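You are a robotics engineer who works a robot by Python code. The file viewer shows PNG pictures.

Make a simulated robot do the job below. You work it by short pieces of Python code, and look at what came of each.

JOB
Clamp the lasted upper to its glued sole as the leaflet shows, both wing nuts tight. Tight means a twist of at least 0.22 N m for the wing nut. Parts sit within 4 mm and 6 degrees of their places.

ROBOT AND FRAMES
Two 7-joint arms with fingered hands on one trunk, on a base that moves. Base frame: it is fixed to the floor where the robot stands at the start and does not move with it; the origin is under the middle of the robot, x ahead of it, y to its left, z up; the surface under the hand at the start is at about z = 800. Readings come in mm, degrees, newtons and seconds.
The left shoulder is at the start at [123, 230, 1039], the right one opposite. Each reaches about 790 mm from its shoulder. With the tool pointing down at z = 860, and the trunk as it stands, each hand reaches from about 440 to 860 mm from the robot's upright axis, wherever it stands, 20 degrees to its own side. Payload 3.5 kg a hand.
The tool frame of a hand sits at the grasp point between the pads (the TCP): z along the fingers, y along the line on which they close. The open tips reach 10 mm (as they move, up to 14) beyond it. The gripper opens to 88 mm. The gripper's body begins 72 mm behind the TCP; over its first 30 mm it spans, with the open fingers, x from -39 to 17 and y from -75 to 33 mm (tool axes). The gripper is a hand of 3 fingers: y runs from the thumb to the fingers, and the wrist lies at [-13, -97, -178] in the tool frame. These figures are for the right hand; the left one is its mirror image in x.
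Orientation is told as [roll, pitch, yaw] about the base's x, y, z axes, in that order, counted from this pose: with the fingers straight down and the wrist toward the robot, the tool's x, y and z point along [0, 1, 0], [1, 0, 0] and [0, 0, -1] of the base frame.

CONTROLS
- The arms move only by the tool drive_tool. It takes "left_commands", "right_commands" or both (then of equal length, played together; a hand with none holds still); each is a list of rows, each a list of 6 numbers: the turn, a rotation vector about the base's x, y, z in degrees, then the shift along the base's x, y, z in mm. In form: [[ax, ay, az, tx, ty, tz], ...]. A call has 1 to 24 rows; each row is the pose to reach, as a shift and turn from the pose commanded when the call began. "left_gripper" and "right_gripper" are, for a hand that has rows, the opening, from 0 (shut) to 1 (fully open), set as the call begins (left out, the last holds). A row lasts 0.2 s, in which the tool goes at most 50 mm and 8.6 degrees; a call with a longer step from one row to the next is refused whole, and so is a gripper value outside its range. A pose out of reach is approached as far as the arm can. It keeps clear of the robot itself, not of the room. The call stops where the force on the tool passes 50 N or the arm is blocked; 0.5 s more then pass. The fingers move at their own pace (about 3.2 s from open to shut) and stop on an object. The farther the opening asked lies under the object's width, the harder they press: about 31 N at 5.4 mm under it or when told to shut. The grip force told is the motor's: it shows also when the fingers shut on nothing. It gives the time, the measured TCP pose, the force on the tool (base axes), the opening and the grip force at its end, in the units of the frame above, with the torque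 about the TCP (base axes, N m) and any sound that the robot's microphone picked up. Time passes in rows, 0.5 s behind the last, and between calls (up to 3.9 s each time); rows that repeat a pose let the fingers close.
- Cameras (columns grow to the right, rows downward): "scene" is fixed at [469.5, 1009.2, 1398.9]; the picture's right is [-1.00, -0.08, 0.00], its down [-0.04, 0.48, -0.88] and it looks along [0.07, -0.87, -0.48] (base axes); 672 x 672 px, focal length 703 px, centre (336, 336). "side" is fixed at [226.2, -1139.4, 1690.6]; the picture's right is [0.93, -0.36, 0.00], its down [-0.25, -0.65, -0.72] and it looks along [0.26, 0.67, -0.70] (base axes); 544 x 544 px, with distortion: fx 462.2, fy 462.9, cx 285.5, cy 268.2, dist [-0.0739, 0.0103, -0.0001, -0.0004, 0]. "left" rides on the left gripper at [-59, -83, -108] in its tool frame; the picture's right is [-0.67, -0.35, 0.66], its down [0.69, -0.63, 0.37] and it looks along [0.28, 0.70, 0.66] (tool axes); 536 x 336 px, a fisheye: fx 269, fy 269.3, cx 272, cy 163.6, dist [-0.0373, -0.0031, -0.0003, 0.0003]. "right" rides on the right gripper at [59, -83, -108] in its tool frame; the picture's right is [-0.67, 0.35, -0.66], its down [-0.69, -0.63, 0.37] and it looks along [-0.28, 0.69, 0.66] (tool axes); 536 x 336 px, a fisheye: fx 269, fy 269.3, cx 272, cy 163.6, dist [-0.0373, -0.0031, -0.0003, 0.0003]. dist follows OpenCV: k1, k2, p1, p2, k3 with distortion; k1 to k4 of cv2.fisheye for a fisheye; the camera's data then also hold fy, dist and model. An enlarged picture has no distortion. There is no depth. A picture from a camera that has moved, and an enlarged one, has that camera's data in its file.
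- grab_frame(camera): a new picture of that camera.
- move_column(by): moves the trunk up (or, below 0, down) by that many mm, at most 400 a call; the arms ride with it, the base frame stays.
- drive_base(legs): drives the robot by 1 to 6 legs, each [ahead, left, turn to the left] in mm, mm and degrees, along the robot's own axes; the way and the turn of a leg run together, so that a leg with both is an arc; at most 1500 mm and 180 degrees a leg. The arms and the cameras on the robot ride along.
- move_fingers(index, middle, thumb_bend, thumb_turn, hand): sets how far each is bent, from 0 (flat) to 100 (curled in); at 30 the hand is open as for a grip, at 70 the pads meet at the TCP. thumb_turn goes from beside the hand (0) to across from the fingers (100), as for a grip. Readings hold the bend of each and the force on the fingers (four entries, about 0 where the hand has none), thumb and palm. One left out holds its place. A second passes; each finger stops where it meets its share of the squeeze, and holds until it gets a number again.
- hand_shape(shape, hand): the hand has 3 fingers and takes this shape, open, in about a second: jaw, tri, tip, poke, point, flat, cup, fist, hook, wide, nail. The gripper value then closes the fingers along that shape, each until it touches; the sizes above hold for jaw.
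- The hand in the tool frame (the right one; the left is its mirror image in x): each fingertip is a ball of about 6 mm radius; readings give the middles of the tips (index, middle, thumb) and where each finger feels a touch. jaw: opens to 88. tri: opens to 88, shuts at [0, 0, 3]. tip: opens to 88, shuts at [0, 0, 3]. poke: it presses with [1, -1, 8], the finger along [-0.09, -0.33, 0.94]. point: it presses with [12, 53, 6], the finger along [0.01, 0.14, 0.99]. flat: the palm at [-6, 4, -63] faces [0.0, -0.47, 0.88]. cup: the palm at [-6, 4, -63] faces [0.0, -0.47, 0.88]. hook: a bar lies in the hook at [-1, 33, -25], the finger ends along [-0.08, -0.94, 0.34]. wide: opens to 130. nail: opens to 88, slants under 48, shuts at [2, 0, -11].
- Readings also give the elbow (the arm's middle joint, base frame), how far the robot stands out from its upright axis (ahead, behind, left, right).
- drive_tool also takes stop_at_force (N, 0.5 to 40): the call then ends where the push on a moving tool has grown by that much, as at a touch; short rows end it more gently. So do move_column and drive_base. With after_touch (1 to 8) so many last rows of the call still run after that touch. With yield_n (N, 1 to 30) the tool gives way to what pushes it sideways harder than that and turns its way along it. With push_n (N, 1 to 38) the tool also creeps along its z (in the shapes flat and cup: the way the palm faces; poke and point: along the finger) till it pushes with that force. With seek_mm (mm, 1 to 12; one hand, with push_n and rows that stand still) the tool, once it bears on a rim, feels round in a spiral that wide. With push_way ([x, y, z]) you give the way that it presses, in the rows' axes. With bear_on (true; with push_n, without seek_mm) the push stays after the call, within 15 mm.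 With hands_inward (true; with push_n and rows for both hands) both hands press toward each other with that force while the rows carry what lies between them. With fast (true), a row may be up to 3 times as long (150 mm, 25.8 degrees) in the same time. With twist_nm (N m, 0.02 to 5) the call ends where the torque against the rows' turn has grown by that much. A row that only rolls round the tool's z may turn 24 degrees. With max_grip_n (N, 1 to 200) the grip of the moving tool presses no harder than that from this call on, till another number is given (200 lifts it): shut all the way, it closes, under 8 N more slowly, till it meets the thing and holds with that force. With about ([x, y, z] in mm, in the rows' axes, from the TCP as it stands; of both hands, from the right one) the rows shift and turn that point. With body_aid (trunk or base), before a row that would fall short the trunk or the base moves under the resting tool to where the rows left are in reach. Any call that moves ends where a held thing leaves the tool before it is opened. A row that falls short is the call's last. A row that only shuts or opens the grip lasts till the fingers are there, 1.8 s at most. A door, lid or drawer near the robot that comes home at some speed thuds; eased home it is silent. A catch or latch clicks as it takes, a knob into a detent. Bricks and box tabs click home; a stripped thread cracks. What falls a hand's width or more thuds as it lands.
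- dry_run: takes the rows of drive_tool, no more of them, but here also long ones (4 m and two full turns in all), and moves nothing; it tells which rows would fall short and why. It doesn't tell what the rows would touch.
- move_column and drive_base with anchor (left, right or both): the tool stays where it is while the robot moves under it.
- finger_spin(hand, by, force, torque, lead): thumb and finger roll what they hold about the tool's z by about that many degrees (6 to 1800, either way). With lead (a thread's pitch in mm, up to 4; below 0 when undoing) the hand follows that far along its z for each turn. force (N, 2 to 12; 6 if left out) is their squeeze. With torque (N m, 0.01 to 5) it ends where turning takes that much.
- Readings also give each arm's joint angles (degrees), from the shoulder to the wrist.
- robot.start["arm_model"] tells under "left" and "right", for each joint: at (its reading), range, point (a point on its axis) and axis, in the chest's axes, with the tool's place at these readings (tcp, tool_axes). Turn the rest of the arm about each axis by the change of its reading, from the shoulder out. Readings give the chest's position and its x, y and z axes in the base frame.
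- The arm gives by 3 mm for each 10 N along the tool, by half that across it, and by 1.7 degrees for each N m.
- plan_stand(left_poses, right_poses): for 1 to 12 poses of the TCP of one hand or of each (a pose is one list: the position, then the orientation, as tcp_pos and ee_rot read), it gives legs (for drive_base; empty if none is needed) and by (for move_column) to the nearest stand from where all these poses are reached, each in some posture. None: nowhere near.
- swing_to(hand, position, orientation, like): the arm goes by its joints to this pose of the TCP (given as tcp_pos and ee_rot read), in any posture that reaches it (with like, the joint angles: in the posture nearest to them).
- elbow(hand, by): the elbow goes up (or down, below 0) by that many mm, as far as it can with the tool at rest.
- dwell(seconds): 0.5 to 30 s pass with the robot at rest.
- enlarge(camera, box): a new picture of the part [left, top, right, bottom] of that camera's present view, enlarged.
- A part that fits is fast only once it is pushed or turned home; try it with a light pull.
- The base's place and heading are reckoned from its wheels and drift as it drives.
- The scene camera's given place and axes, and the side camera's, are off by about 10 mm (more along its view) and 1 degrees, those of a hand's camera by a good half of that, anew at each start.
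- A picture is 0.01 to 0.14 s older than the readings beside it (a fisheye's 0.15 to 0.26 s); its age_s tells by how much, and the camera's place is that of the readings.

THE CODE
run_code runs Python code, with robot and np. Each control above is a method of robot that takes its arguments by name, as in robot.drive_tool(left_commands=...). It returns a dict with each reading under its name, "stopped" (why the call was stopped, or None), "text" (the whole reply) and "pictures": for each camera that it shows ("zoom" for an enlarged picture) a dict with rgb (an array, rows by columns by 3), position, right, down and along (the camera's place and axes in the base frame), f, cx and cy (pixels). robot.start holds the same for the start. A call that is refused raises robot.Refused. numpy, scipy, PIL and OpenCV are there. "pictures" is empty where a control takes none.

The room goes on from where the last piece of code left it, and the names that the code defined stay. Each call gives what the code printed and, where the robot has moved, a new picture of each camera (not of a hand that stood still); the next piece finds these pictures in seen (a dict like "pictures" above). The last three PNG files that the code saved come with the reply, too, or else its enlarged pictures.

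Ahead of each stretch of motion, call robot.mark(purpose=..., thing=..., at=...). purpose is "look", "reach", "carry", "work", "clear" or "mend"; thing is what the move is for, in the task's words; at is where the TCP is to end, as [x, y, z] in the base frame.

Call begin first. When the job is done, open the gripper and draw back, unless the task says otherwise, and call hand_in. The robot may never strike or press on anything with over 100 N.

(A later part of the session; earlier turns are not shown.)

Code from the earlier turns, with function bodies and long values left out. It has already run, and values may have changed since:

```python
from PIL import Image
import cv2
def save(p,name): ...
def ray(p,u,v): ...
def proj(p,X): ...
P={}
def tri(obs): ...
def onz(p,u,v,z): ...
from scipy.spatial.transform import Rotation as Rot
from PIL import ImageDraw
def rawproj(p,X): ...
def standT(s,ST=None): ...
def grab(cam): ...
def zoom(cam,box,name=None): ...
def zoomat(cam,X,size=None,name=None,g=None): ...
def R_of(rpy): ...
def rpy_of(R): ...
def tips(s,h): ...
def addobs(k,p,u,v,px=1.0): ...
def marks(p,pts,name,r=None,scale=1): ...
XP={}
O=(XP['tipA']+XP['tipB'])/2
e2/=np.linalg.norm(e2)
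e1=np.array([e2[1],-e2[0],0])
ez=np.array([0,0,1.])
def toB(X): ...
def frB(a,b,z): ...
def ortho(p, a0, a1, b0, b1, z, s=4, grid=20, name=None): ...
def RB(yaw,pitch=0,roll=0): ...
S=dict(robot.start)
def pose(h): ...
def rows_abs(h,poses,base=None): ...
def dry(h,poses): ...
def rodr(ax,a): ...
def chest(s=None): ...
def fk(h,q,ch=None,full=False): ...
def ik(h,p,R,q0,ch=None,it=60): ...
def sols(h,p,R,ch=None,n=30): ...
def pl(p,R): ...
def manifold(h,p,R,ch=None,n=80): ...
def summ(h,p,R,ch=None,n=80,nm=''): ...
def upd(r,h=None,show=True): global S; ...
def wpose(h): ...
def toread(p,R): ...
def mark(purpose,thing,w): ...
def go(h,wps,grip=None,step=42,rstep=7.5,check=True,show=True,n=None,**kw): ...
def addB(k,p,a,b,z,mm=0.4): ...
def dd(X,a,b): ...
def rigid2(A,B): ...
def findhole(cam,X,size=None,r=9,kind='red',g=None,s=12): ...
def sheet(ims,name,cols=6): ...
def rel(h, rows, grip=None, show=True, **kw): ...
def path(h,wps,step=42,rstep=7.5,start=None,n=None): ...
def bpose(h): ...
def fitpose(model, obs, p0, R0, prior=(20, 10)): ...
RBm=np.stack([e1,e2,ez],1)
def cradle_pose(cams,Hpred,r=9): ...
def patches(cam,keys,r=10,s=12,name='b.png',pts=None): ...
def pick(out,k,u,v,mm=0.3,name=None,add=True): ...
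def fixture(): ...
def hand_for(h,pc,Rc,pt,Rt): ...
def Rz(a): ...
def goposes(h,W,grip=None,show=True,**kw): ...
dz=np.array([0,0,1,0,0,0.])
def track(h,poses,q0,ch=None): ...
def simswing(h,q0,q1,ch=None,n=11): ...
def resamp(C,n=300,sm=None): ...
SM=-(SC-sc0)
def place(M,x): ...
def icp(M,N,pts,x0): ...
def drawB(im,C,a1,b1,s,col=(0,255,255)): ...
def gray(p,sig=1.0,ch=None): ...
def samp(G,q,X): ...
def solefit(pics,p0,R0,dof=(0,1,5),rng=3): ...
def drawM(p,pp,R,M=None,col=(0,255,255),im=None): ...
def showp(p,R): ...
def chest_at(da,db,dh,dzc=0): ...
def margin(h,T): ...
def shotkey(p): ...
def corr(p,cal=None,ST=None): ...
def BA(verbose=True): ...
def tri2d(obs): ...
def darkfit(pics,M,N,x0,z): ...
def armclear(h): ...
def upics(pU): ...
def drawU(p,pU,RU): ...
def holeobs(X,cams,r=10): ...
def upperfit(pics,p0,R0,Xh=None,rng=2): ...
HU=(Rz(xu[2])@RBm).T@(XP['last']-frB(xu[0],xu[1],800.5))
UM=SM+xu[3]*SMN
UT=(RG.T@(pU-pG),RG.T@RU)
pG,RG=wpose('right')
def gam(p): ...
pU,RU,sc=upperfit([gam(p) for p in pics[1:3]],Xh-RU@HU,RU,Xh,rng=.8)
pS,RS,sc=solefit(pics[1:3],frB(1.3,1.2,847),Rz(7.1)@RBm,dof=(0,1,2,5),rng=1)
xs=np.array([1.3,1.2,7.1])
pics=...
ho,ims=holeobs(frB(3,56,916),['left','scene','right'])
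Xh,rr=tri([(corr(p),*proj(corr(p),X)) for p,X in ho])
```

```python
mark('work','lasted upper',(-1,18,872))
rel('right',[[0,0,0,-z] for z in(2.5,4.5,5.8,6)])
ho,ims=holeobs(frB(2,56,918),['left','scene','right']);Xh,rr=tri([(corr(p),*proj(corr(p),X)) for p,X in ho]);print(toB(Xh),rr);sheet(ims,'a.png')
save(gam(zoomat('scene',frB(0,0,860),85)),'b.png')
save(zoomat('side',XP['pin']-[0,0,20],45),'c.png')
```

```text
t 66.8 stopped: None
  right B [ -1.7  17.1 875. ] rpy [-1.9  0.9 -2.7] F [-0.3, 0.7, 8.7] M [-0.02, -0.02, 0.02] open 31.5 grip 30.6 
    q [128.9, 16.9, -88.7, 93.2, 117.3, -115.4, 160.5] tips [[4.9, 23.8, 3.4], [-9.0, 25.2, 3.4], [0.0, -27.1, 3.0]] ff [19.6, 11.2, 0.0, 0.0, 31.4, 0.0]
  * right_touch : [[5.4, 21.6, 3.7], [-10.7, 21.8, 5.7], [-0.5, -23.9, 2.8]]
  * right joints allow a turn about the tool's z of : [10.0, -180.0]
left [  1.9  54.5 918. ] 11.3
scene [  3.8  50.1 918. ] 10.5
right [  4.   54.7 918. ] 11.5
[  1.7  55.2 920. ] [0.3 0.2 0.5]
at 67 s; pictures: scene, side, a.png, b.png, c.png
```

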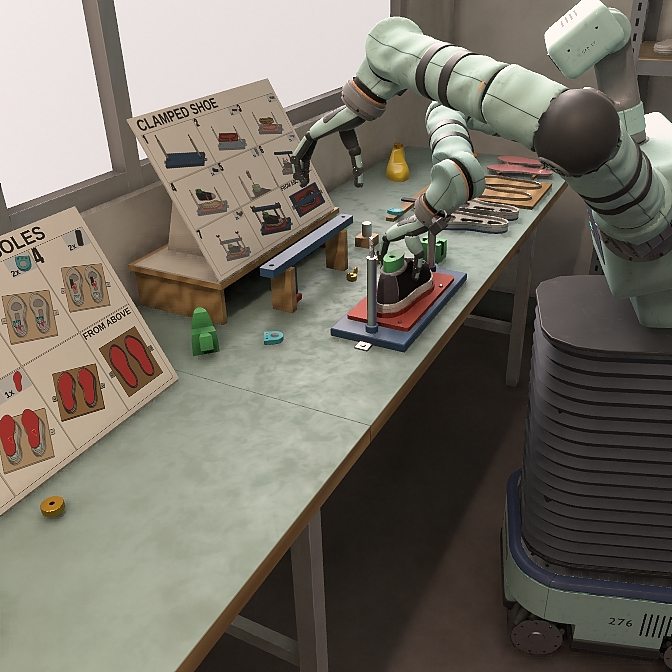

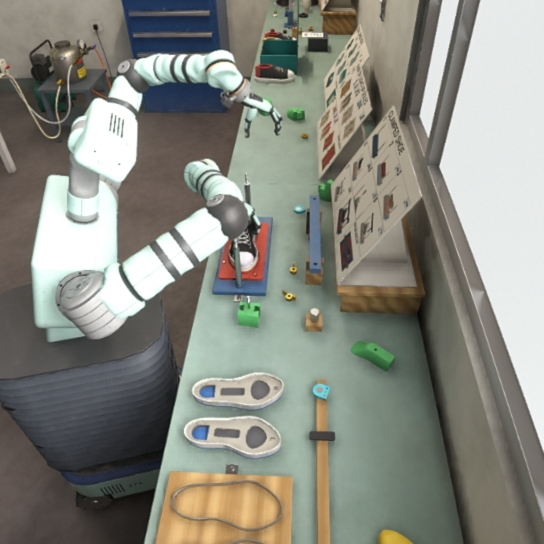

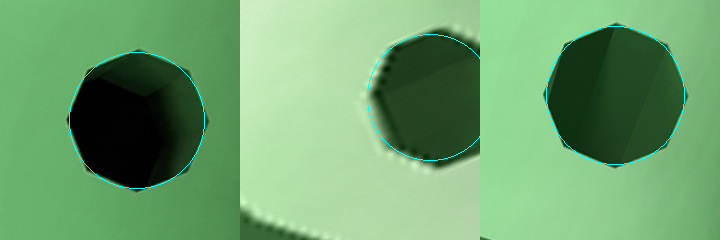

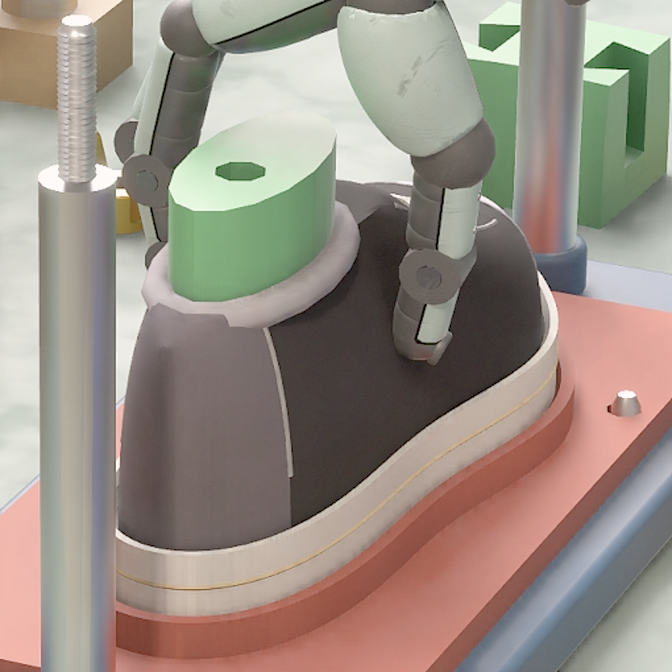

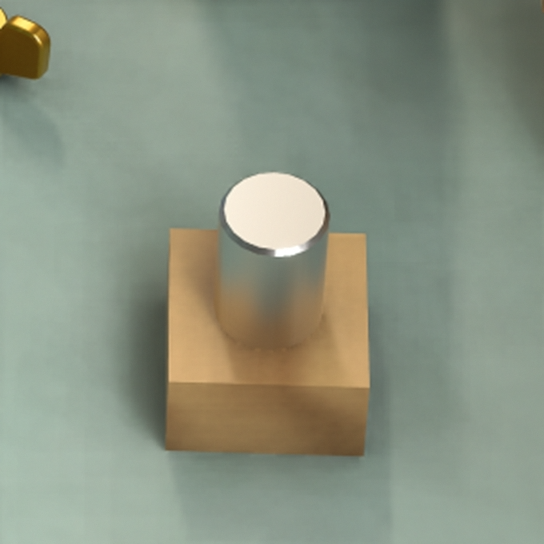

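```python
c=bpose('right')
mark('clear','lasted upper',(c[0],c[1],945))
rel('right',[[0,0,0,3.5]]*2,grip=0.66,show=False);print(S['right_opening'],S['right_finger forces'],S['right_ft_force'])
pp=toB(XP['pin']);print(pp)
gx=pp[:2]+place(np.array([[0,2.0]]),[0,0,-15])[0]
if S['right_opening']>54:
    mark('reach','heel pin',(gx[0],gx[1],843.5))
    go('right',[(c[0],c[1]-3,935,-3),(72,-55,985,-6),(160,-215,950,-12),(gx[0],gx[1],878,-15)],step=38)
    pb=patches('right',['pin','bhB','n2'],name='a.png',r=15,s=8)
```

```text
57.0 [0.0, 0.0, 0.0, 0.1, 0.1, 0.0] [-0.3, -0.2, -0.2]
[ 195.8 -250.2  852.2]
t 72.0 stopped: None
  right B [ 197.7 -248.1  879.4] rpy [  0.    0.  -14.6] F [-0.1, -0.6, -0.2] M [-0.01, 0.01, 0.05] open 57.0 grip 0.1 
    q [108.4, 67.6, -82.4, 112.5, 98.8, -108.9, 137.3] tips [[5.8, 35.1, 3.4], [-8.8, 35.3, 3.5], [0.2, -35.9, 1.9]] ff [0.0, 0.0, 0.1, 0.1, 0.0, 0.1]
  * right joints allow a turn about the tool's z of : [70.0, -150.0]
at 72 s; pictures: scene, right, side, a.png
```

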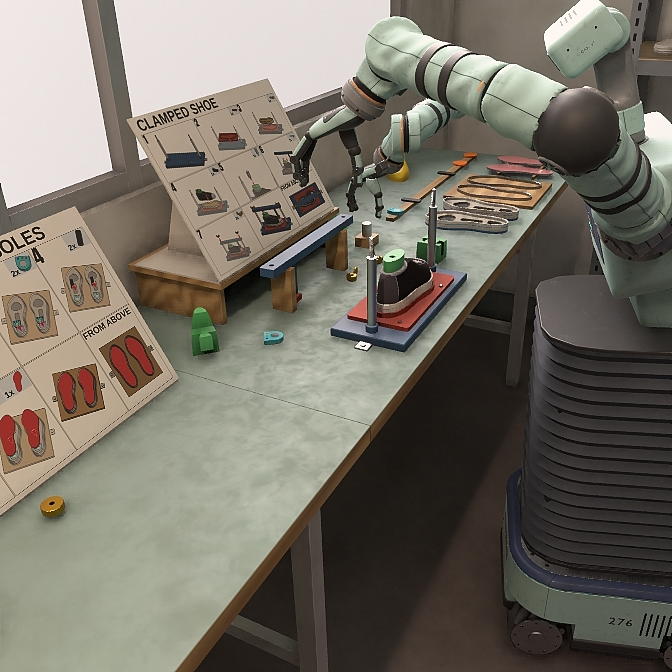

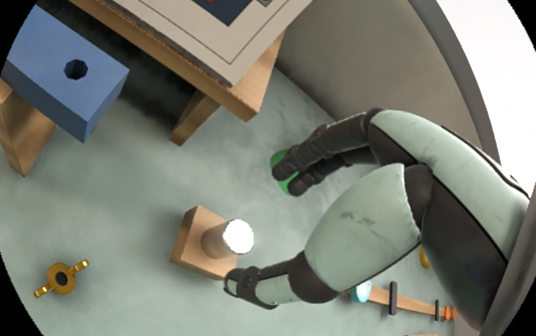

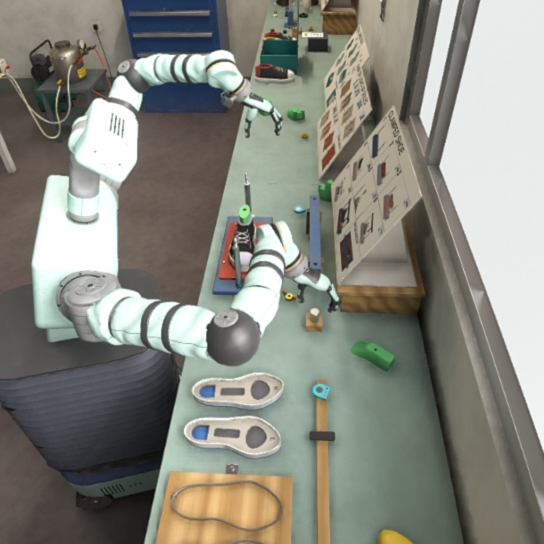

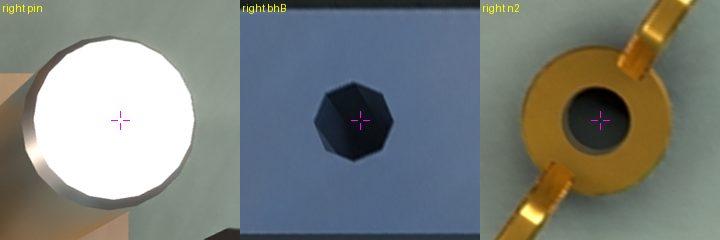

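```python
for k,u,v in(('pin',113.5,119.5),('bhB',354,121.5),('n2',597,121)): pick(pb,k,u,v,.2)
P['n2top']=zoomat('right',XP['n2'],100);P['n1sc']=zoomat('scene',XP['n1'],40);P['n2sd']=zoomat('side',XP['n2'],30);P['n1l']=zoomat('left',XP['n1'],50)
sheet([Image.fromarray(P[k]['rgb']) for k in('n2top','n1sc','n2sd','n1l')],'a.png',2)
go('right',[(gx[0],gx[1]+0.6,843.5,-15)],step=20,grip=0.45)
rel('right',[[0,0,0,0]]*2,grip=0.0,max_grip_n=20)
save(zoomat('right',XP['pin']-[0,0,10],150),'b.png')
```

```text
t 73.4 stopped: None
  right B [ 196.4 -247.7  842.8] rpy [  0.4   0.3 -15.2] F [-0.1, 0.8, 0.5] M [0.01, 0.02, 0.01] open 38.6 grip 0.0 
    q [104.3, 66.3, -83.6, 112.9, 93.5, -106.2, 139.2] tips [[4.8, 25.0, 2.8], [-8.3, 25.7, 3.5], [0.5, -25.8, 3.6]] ff [0.0, 0.2, 0.1, 0.0, 0.1, 0.0]
  * right joints allow a turn about the tool's z of : [30.0, -160.0]
t 75.2 stopped: None
  right B [ 196.3 -247.7  842.7] rpy [  0.4   0.3 -15.2] F [-0.2, 0.4, 0.1] M [-0.01, -0.03, 0.04] open 15.5 grip 13.7 
    q [104.3, 66.3, -83.6, 112.9, 93.5, -106.3, 139.2] tips [[5.9, 11.7, 3.2], [-10.4, 12.8, 2.8], [1.1, -14.4, 1.8]] ff [6.9, 4.9, 0.1, 0.0, 12.5, 0.1]
  * left_mean force : [0.0, 0.04, -0.12]
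  * right_mean force : [0.26, 0.05, 0.04]
  * right_touch : [[3.2, 9.6, 2.7], [-7.7, 10.2, 2.6], [1.2, -10.3, 2.1]]
  * right joints allow a turn about the tool's z of : [30.0, -160.0]
at 75 s; pictures: scene, right, side, a.png, b.png
```

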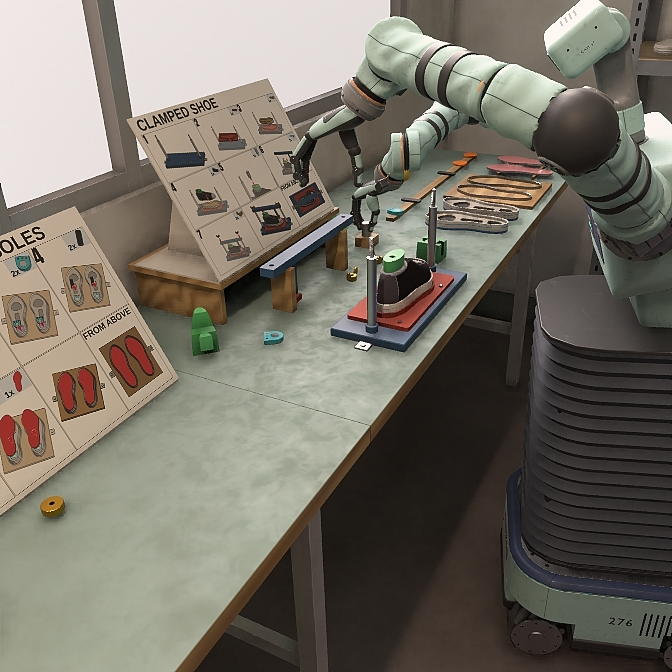

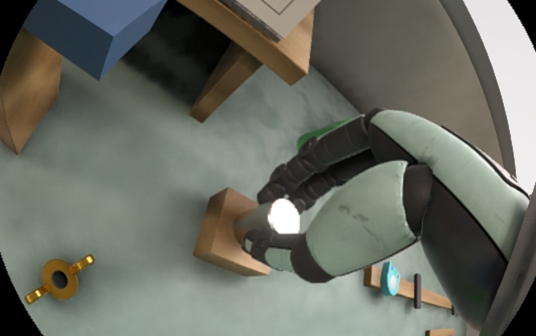

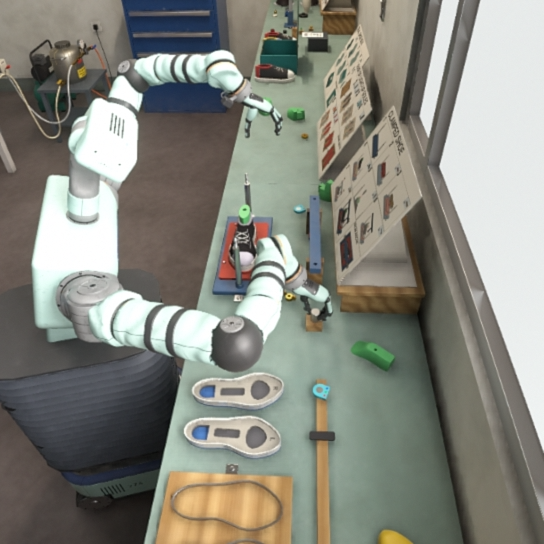

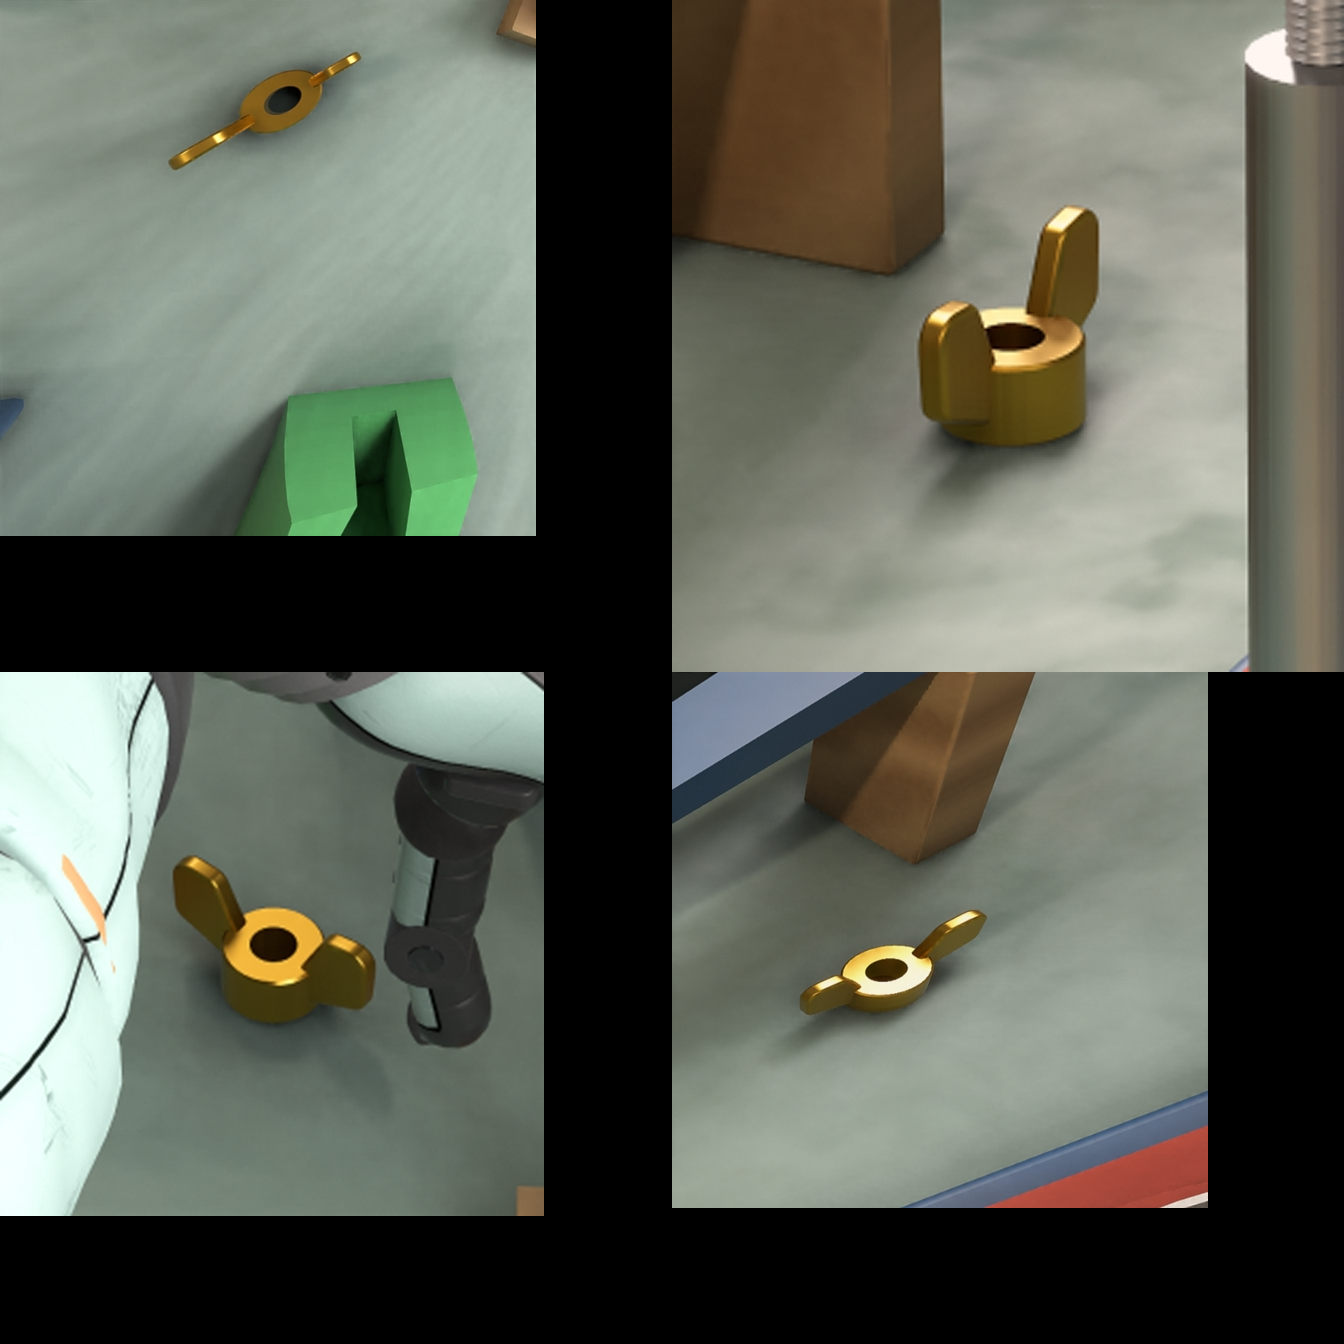

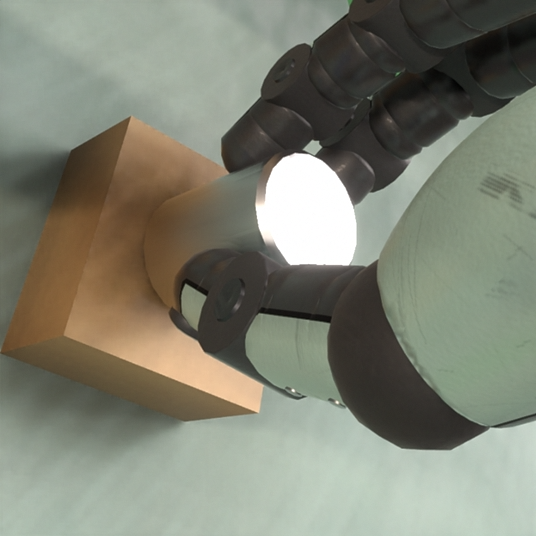

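```python
ho,ims=holeobs(frB(1.7,55,920.3),['left','scene','side'])
for p,X in ho: addB('hole',p,*toB(X),.2)
pa=patches('left',['p1','tipA','bhA'],name='c.png')
Xh,rr=tri([(corr(p),*proj(corr(p),X)) for p,X in ho[1:]]);print(toB(Xh),rr);hb=toB(Xh)
c=bpose('right');pG,RG=wpose('right');PinT=(RG.T@(XP['pin']-pG),RG.T@RBm);print(PinT[0])
PinT=(np.array([-2.0,0,-9.4]),PinT[1])
w=hand_for('right',pG+RG@PinT[0],RBm,frB(hb[0],hb[1],920.3+32+16+10),Rz(35)@RBm);print(w)
mark('carry','heel pin',(w[0],w[1],943))
W=[c+k*dz for k in(4,11,19,29)]
ps=path('right',[(170,-232,930,-12,c[4],c[5]),(90,-120,980,0,c[4],c[5]),(25,30,985,17,c[4],c[5]),w],start=(frB(*W[-1][:3]),RB(*W[-1][3:])),step=38)
ps=[toread(frB(*x[:3]),RB(*x[3:])) for x in W]+[toread(*x) for x in ps]
r=dry('right',ps);assert 'every row' in r['text']
upd(robot.drive_tool(right_commands=rows_abs('right',ps)),'right')
pG,RG=wpose('right');X=pG-[0,0,25]
pics=[zoomat('scene',X,60),zoomat('side',X,50),zoomat('right',X,130),zoomat('left',X,80)]
sheet([marks(p,[frB(hb[0],hb[1],z) for z in(920.3,930,946,978)],None) for p in pics],'a.png',2)
```

```text
left [  0.5  55.1 920.3] 11.1
scene [  1.6  54.3 920.3] 11.3
side [  1.8  54.  920.3] 11.2
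[  1.7  54.1 920.2] [0.1 0.1]
[-2.5  0.1 -9.6]
[  1.   56.  968.9  19.8   0.3   0.4]
every row is in reach
right fingertips at the last pose, as now bent (base frame): [[491.0, -124.0, 966.0], [492.0, -140.0, 966.0], [465.0, -128.0, 967.0]]
t 79.5 stopped: None
  right B [ -0.5  56.1 969.4] rpy [ 0.2  0.5 19.5] F [-0.3, 0.4, -1.2] M [0.03, 0.0, 0.02] open 13.1 grip 20.0 
    q [128.5, 19.8, -74.1, 89.0, 110.8, -113.5, 131.9] tips [[5.9, 11.7, 3.2], [-9.0, 12.6, 4.2], [1.4, -13.1, 2.3]] ff [10.0, 8.3, 0.1, 0.0, 17.8, 0.0]
  * right_touch : [[4.7, 9.8, 3.7], [-7.8, 10.0, 4.0], [-0.4, -9.5, 1.7]]
  * right joints allow a turn about the tool's z of : [20.0, -150.0]
at 79 s; pictures: scene, right, side, c.png, a.png
```

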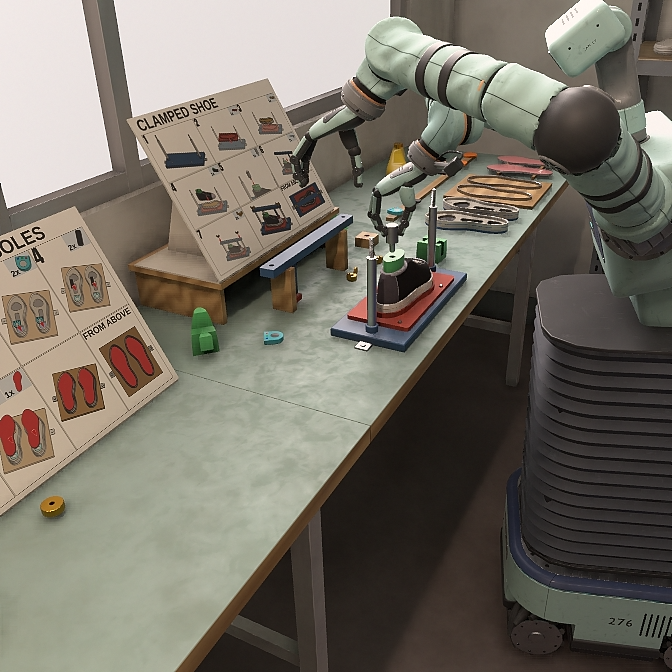

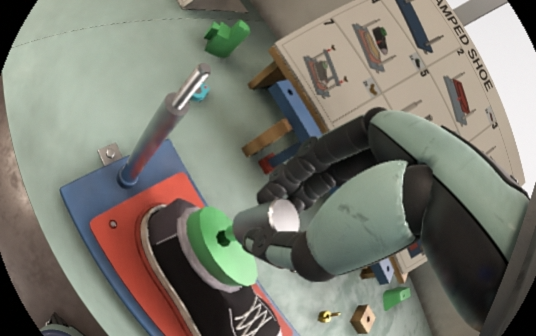

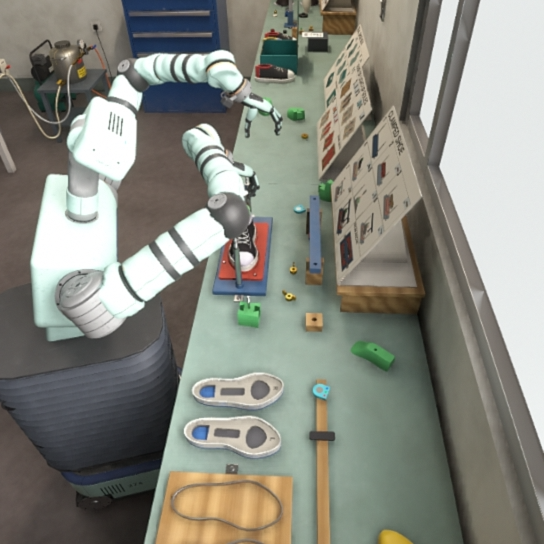

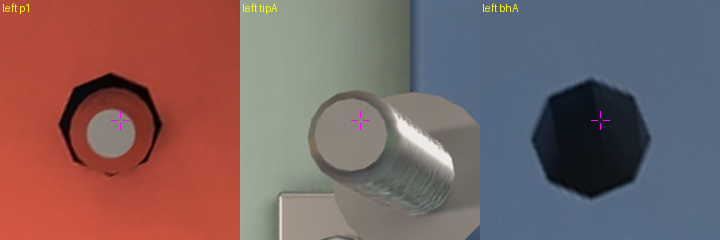

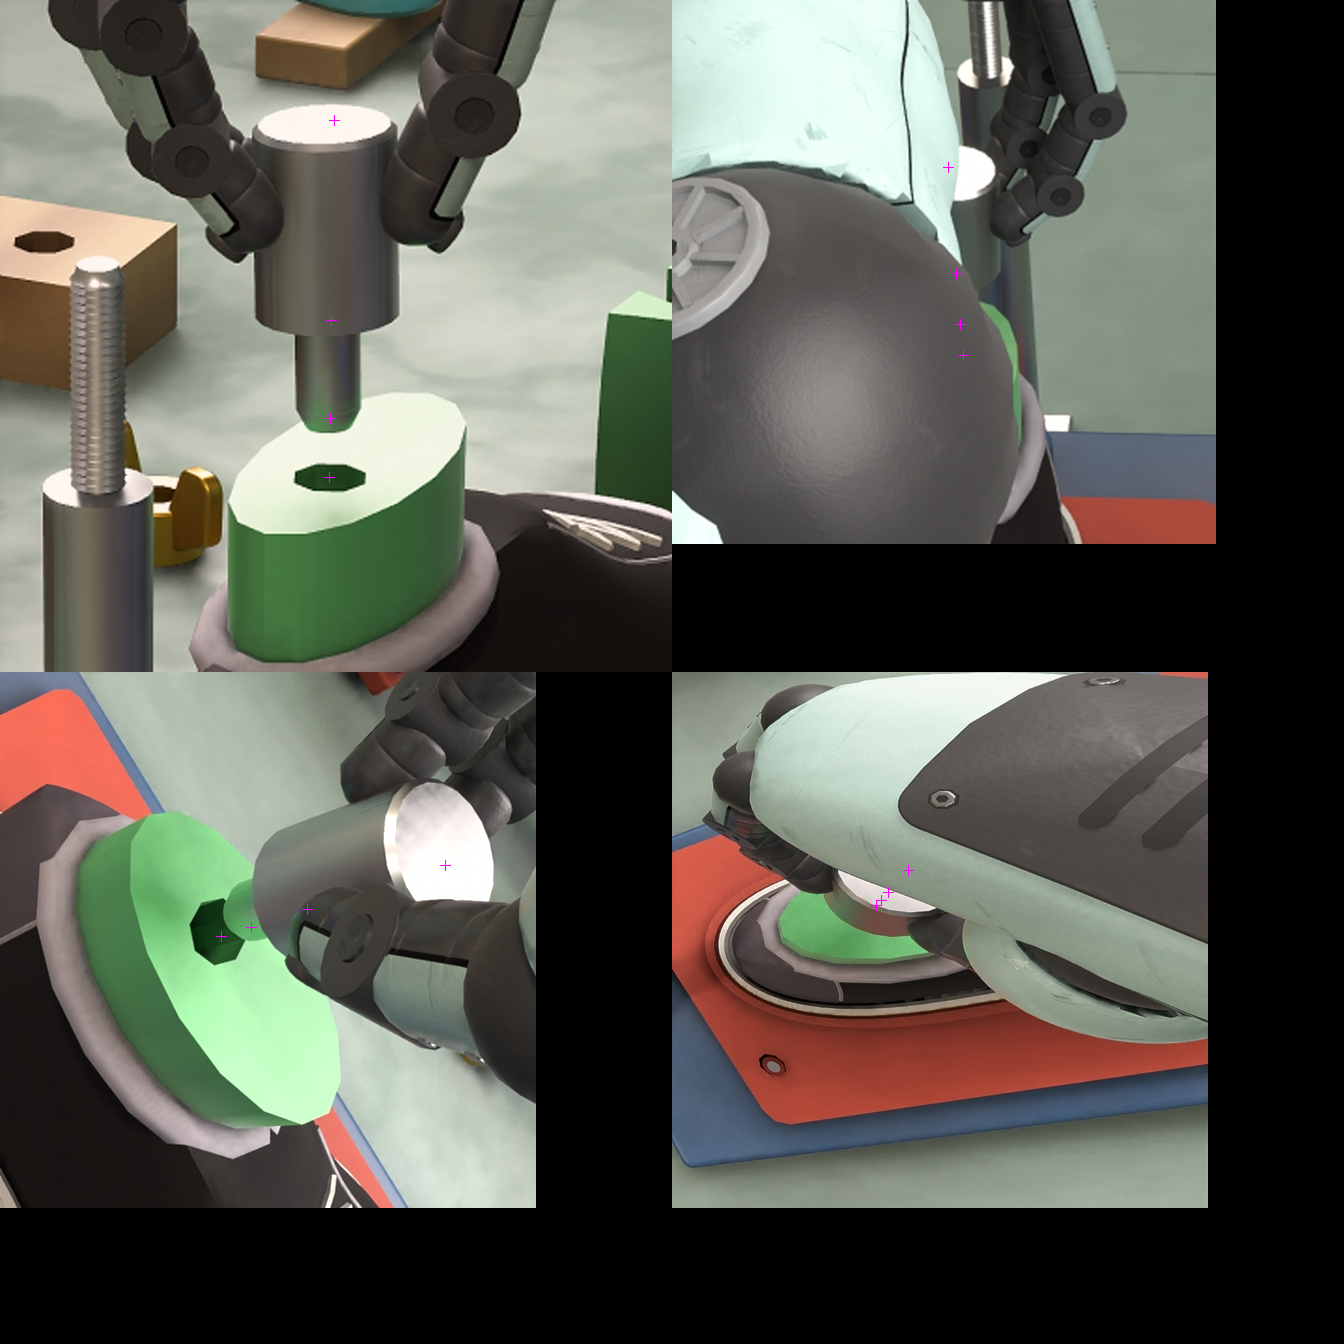

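```python
for k,u,v in(('p1',111,134),('tipA',351,134.5),('bhA',590.5,138)): pick(pa,k,u,v,.15)
pb=patches('right',['p1','tipA','bhA'],name='c.png')
qs,qr=corr(pics[0]),corr(pics[2])
Xhole,r0=tri([(qs,329.5,477.5),(qr,217,259.5)]);Xtip,r1=tri([(qs,328,405),(qr,250,238)]);Xtop,r2=tri([(qs,325,123),(qr,444,181)])
print(toB(Xhole),r0,toB(Xtip),r1,toB(Xtop),r2)
save(zoomat('right',frB(hb[0],hb[1],930),55),'a.png')
```

```text
[  1.1  55.5 920.9] [0. 0.] [  0.8  57.4 933.6] [0. 0.] [  2.7  55.6 978. ] [0. 0.]
at 79 s; pictures: c.png, a.png
```

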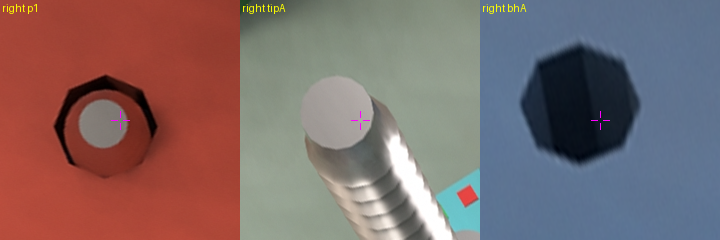

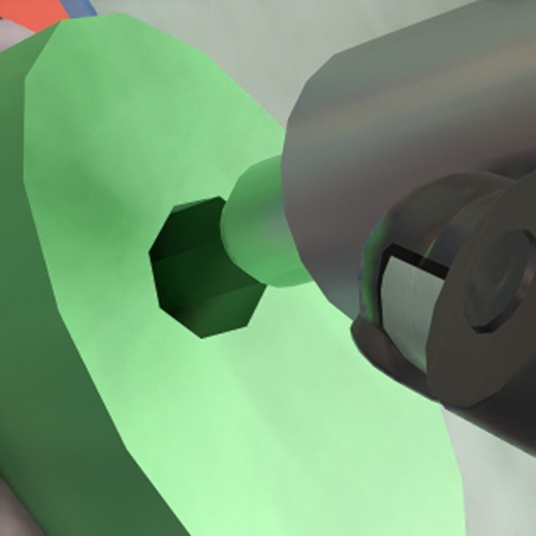

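```python
for k,u,v in(('p1',103,124),('tipA',337,113),('bhA',580,104)): pick(pb,k,u,v,.15)
ax=(Xtop-Xtip)/np.linalg.norm(Xtop-Xtip);Rp=Rot.from_rotvec(np.cross(ez,ax)).as_matrix()
w1=hand_for('right',Xtip,Rp,Xhole+[0,0,6.5],np.eye(3));c=bpose('right');print(w1,c)
goposes('right',[(w1+c)/2,w1]+[w1-k*dz for k in(3,6,10,14,17,19,20.5,22,23)],stop_at_force=4)
pics=[zoomat('scene',frB(2,55,935),60),zoomat('right',frB(2,55,935),130)]
sheet([Image.fromarray(p['rgb']) for p in pics],'a.png',2)
```

```text
[ -1.6  55.6 963.1  19.5  -1.   -2.8] [ -0.5  56.1 969.4  19.5   0.5   0.2]
t 81.0 stopped: stopped in row 5 (right hand): the force on the tool changed by as much as was asked; the commanded pose now lies on the row's line, as far along as the tool got
  right B [ -0.1  55.3 958.8] rpy [-2.7 -1.1 19.9] F [-0.5, 0.0, -1.4] M [0.04, 0.0, 0.01] open 12.7 grip 19.3 
    q [129.1, 18.5, -76.2, 89.1, 110.3, -114.5, 132.4] tips [[4.5, 11.8, 2.1], [-9.0, 12.6, 4.2], [1.4, -13.1, 2.3]] ff [12.2, 10.3, 0.0, 0.0, 18.9, 0.0]
  * right_touch : [[2.8, 9.8, 2.3], [-6.4, 10.4, 4.3], [-0.3, -10.0, 1.7]]
  * right joints allow a turn about the tool's z of : [20.0, -150.0]
  * stopped in row 5 (right hand) : the force on the tool changed by as much as was asked; the commanded pose now lies on the row's line, as far along as the tool got
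at 81 s; pictures: scene, right, side, a.png
```

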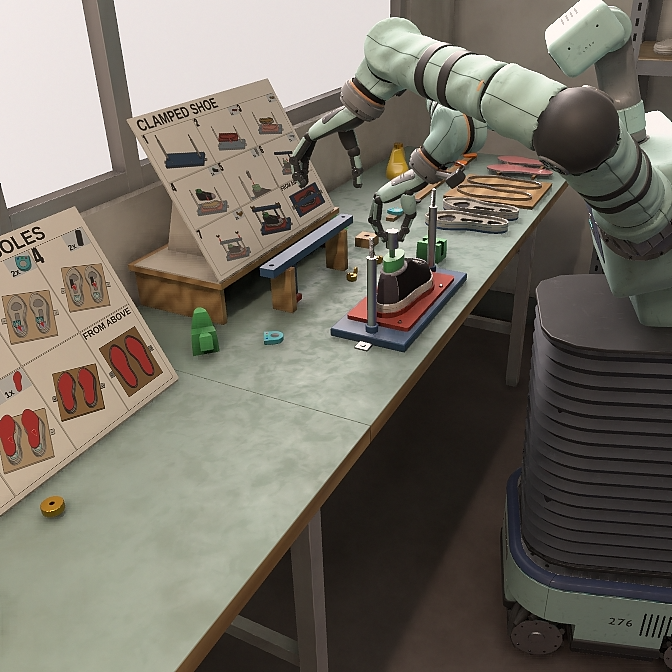

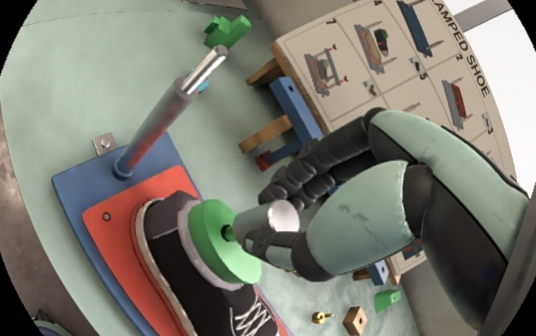

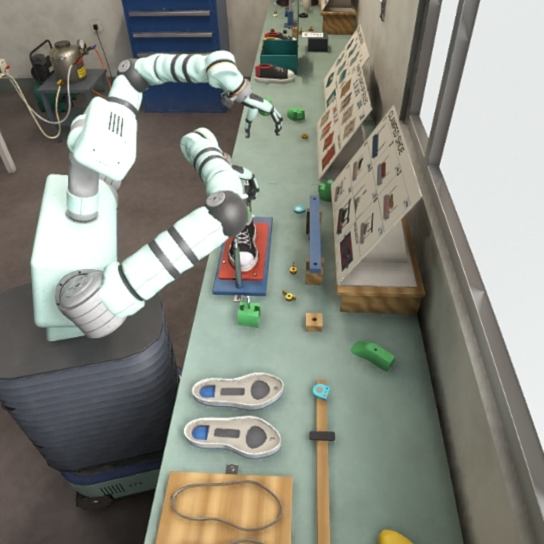

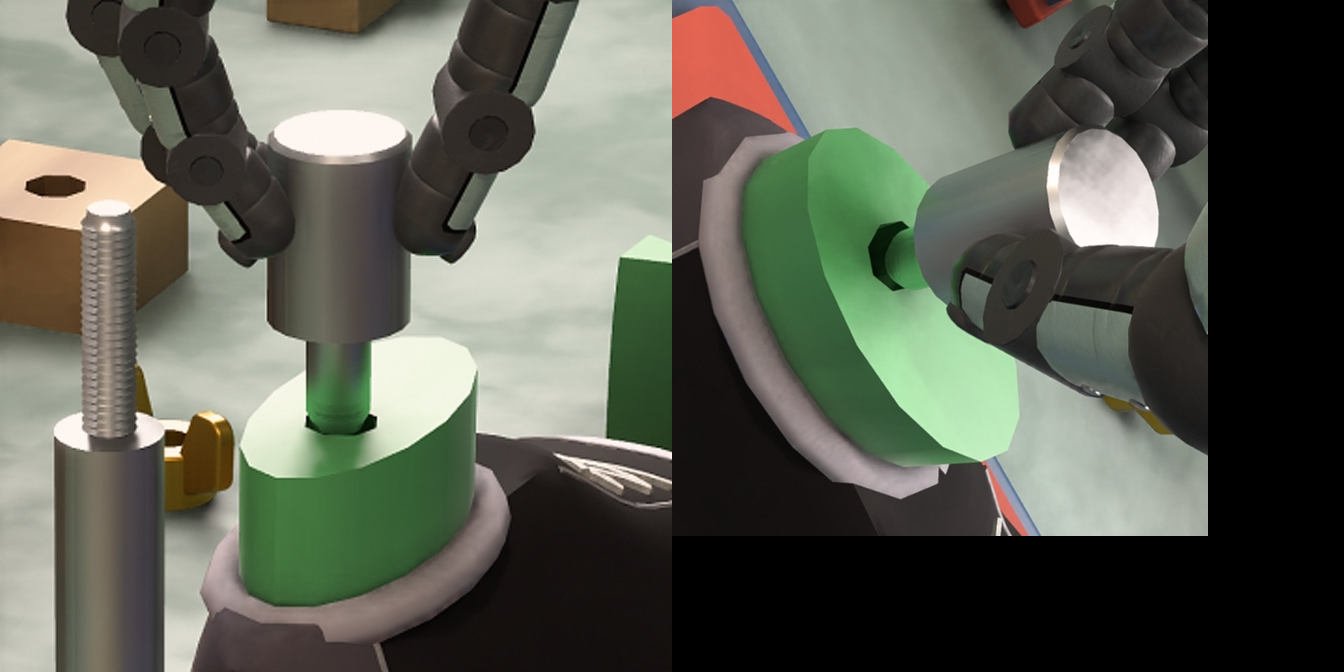

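```python
pr_=zoomat('right',frB(2,55,922),55);ps_=zoomat('scene',frB(2,55,925),30)
q=corr(pr_);print(toB(q['position']))
i1=ortho(pr_,-14,22,36,72,920.5,s=15,grid=2);i2=ortho(ps_,-14,22,36,72,920.5,s=15,grid=2)
sheet([i1,i2],'a.png')
```

```text
[ -93.    88.9 1053.4]
at 81 s; pictures: a.png
```

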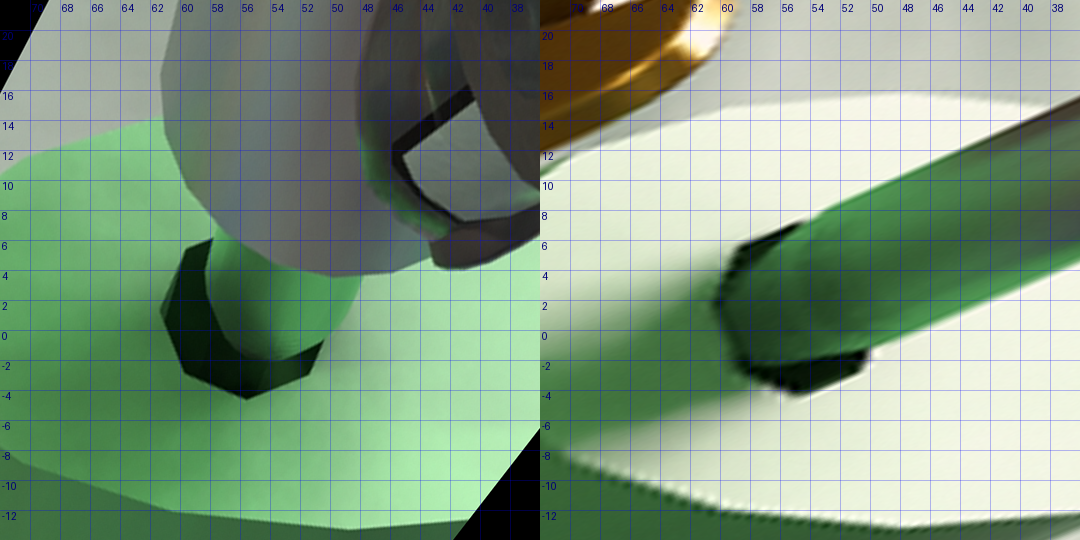

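```python
mark('work','heel pin',(-1,57,942))
rel('right',[[0,-1.1,1.8,-z] for z in(0.2,1.5,4,7.5,11,14,16,17.5,19,20)],stop_at_force=5)
pics=[zoomat('scene',frB(2,55,935),60),zoomat('right',frB(2,55,935),130)]
sheet([Image.fromarray(p['rgb']) for p in pics],'a.png',2)
```

```text
t 83.8 stopped: stopped in row 10 (right hand): the force on the tool changed by as much as was asked; the commanded pose now lies on the row's line, as far along as the tool got
  right B [ -0.6  56.8 941.3] rpy [-2.6 -1.1 19.9] F [0.9, -0.2, 0.5] M [-0.02, -0.01, -0.03] open 12.6 grip 19.9 
    q [127.7, 17.6, -77.5, 89.6, 108.1, -113.3, 133.1] tips [[4.5, 11.8, 2.1], [-9.0, 12.6, 4.2], [1.4, -13.1, 2.3]] ff [12.4, 10.5, 0.0, 0.0, 19.2, 0.0]
  * right_touch : [[2.6, 10.1, 3.1], [-6.5, 10.8, 4.2], [0.4, -10.8, 2.6]]
  * right joints allow a turn about the tool's z of : [20.0, -150.0]
  * stopped in row 10 (right hand) : the force on the tool changed by as much as was asked; the commanded pose now lies on the row's line, as far along as the tool got
at 84 s; pictures: scene, right, side, a.png
```

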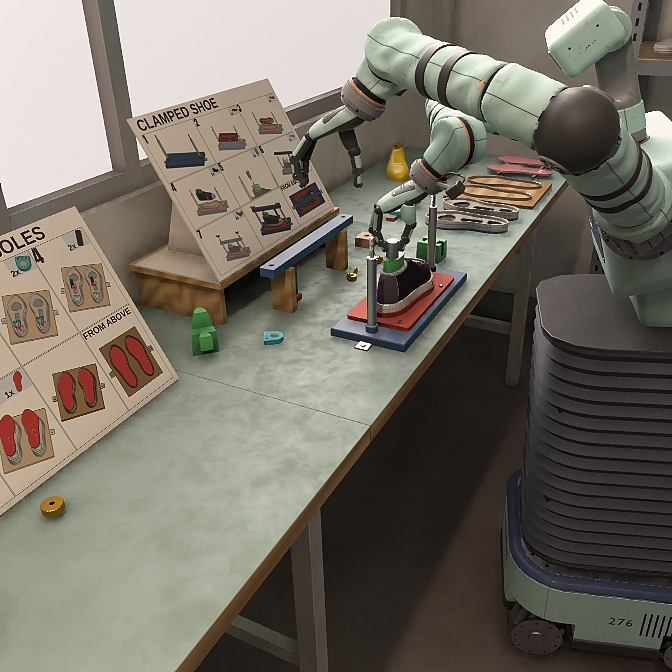

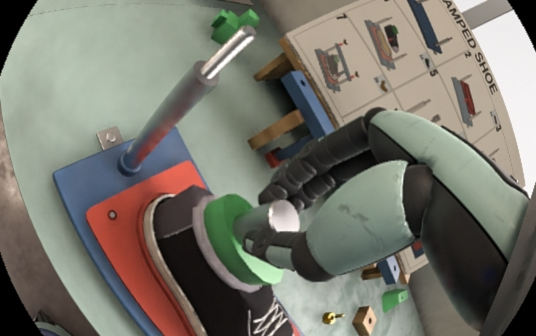

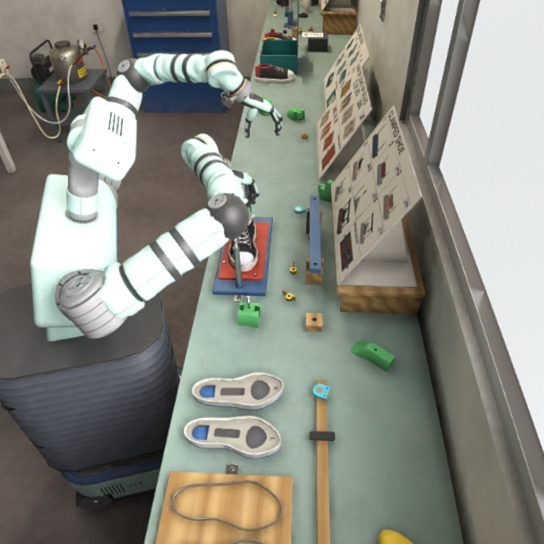

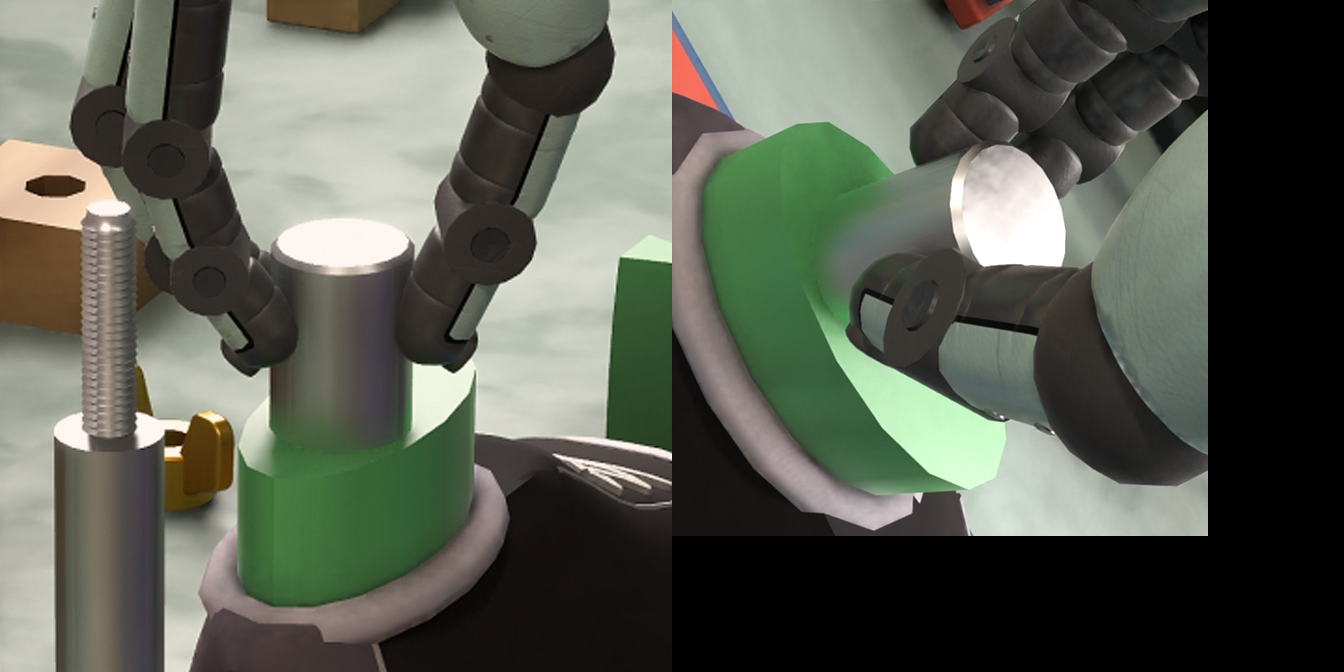

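```python
BA(['tipA','tipB','bhA','bhB','n1','n2','hole'])
def vortho(p,a,b0,b1,z0,z1,s=5,grid=10):
    q=corr(p);bb,zz=np.meshgrid(b1-(np.arange(int((b1-b0)*s))+.5)/s,z1-(np.arange(int((z1-z0)*s))+.5)/s)
    X=O+a*e1+bb[...,None]*e2+zz[...,None]*ez
    uv=rawproj(q,X.reshape(-1,3)).reshape(*bb.shape,2).astype(np.float32)-0.5
    im=Image.fromarray(cv2.remap(np.asarray(p['rgb']).astype(np.uint8),uv[...,0],uv[...,1],cv2.INTER_CUBIC));d=ImageDraw.Draw(im,'RGBA')
    for z in np.arange(np.ceil(z0/grid)*grid,z1,grid): d.line([0,(z1-z)*s,im.width,(z1-z)*s],fill=(255,255,0,70));d.text((2,(z1-z)*s),'%d'%z,fill=(255,255,0))
    for b in np.arange(np.ceil(b0/grid)*grid,b1,grid): d.line([(b1-b)*s,0,(b1-b)*s,im.height],fill=(255,255,0,70));d.text(((b1-b)*s+2,2),'%d'%b,fill=(255,255,0))
    return im
p=zoomat('left',frB(196,75,850),110,'a.png');vortho(gam(p),186,20,170,795,915,6).save('b.png')
p2_=zoomat('scene',frB(196,85,850),90,'c.png')
```

```text
scene [ 5.05  4.2   9.13 -0.28 -1.19  1.06] +- [1.31 1.22 1.15 0.06 0.07 0.07]
side [-4.37 -3.95  1.69  0.22 -0.41 -0.33] +- [1.46 1.22 1.38 0.05 0.07 0.08]
left [ 3.26 -0.85 -9.96 -0.22 -0.38  0.52] +- [0.49 0.52 0.53 0.09 0.09 0.08]
right [-1.56 -1.81 11.72  0.15  0.3   0.02] +- [0.5  0.48 0.54 0.08 0.08 0.07]
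stand 1 [ 0.35  5.13 -0.12] +- [0.42 0.78 0.07]
stand 2 [0.39 6.71 0.03] +- [0.62 0.94 0.09]
shot left [-0.02 -0.59  0.06  0.05 -0.   -0.04]
shot right [-0.03  0.72  0.47 -0.04  0.01 -0.04]
tipA [  1.8 137.5 984.5] +- [0.4 0.5 0.5]  res sc:0.2 si:0.9 ri:1.3 si:0.1 sc:0.1 ri:0.1 le:0.0 ri:0.1 le:0.0 le:0.1 ri:0.1
tipB [   1.4 -138.1  984.5] +- [0.5 0.5 0.5]  res sc:0.2 si:0.5 ri:0.2 le:0.1 ri:0.4 si:0.0 sc:0.1 ri:0.1 ri:0.1 ri:0.1
bhA [196.6 137.2 902.3] +- [0.5 0.5 0.5]  res sc:0.1 si:0.3 ri:0.9 ri:0.4 si:0.1 sc:0.1 ri:0.1 le:0.1 ri:0.0 le:0.1 le:0.1 ri:0.1
bhB [ 196.1 -138.4  902.3] +- [0.6 0.5 0.5]  res sc:0.3 si:0.4 ri:0.8 ri:0.3 si:0.0 ri:0.0 le:0.1 ri:0.1 le:0.1 ri:0.1
n1 [140.9 -65.5 811.4] +- [0.6 0.5 0.6]  res sc:0.8 si:0.4 ri:0.4 le:0.3 ri:0.1 si:0.1 sc:0.2 le:0.1 ri:0.1 le:0.1
n2 [ 132.1 -165.4  811.4] +- [0.6 0.5 0.6]  res si:0.9 ri:1.2 le:0.1 ri:0.0 si:0.1 ri:0.1 ri:0.1
hole [  1.7  54.2 920.1] +- [0.5 0.5 0.6]  res le:0.0 sc:0.1 si:0.1
at 84 s; pictures: a.png, b.png, c.png
```

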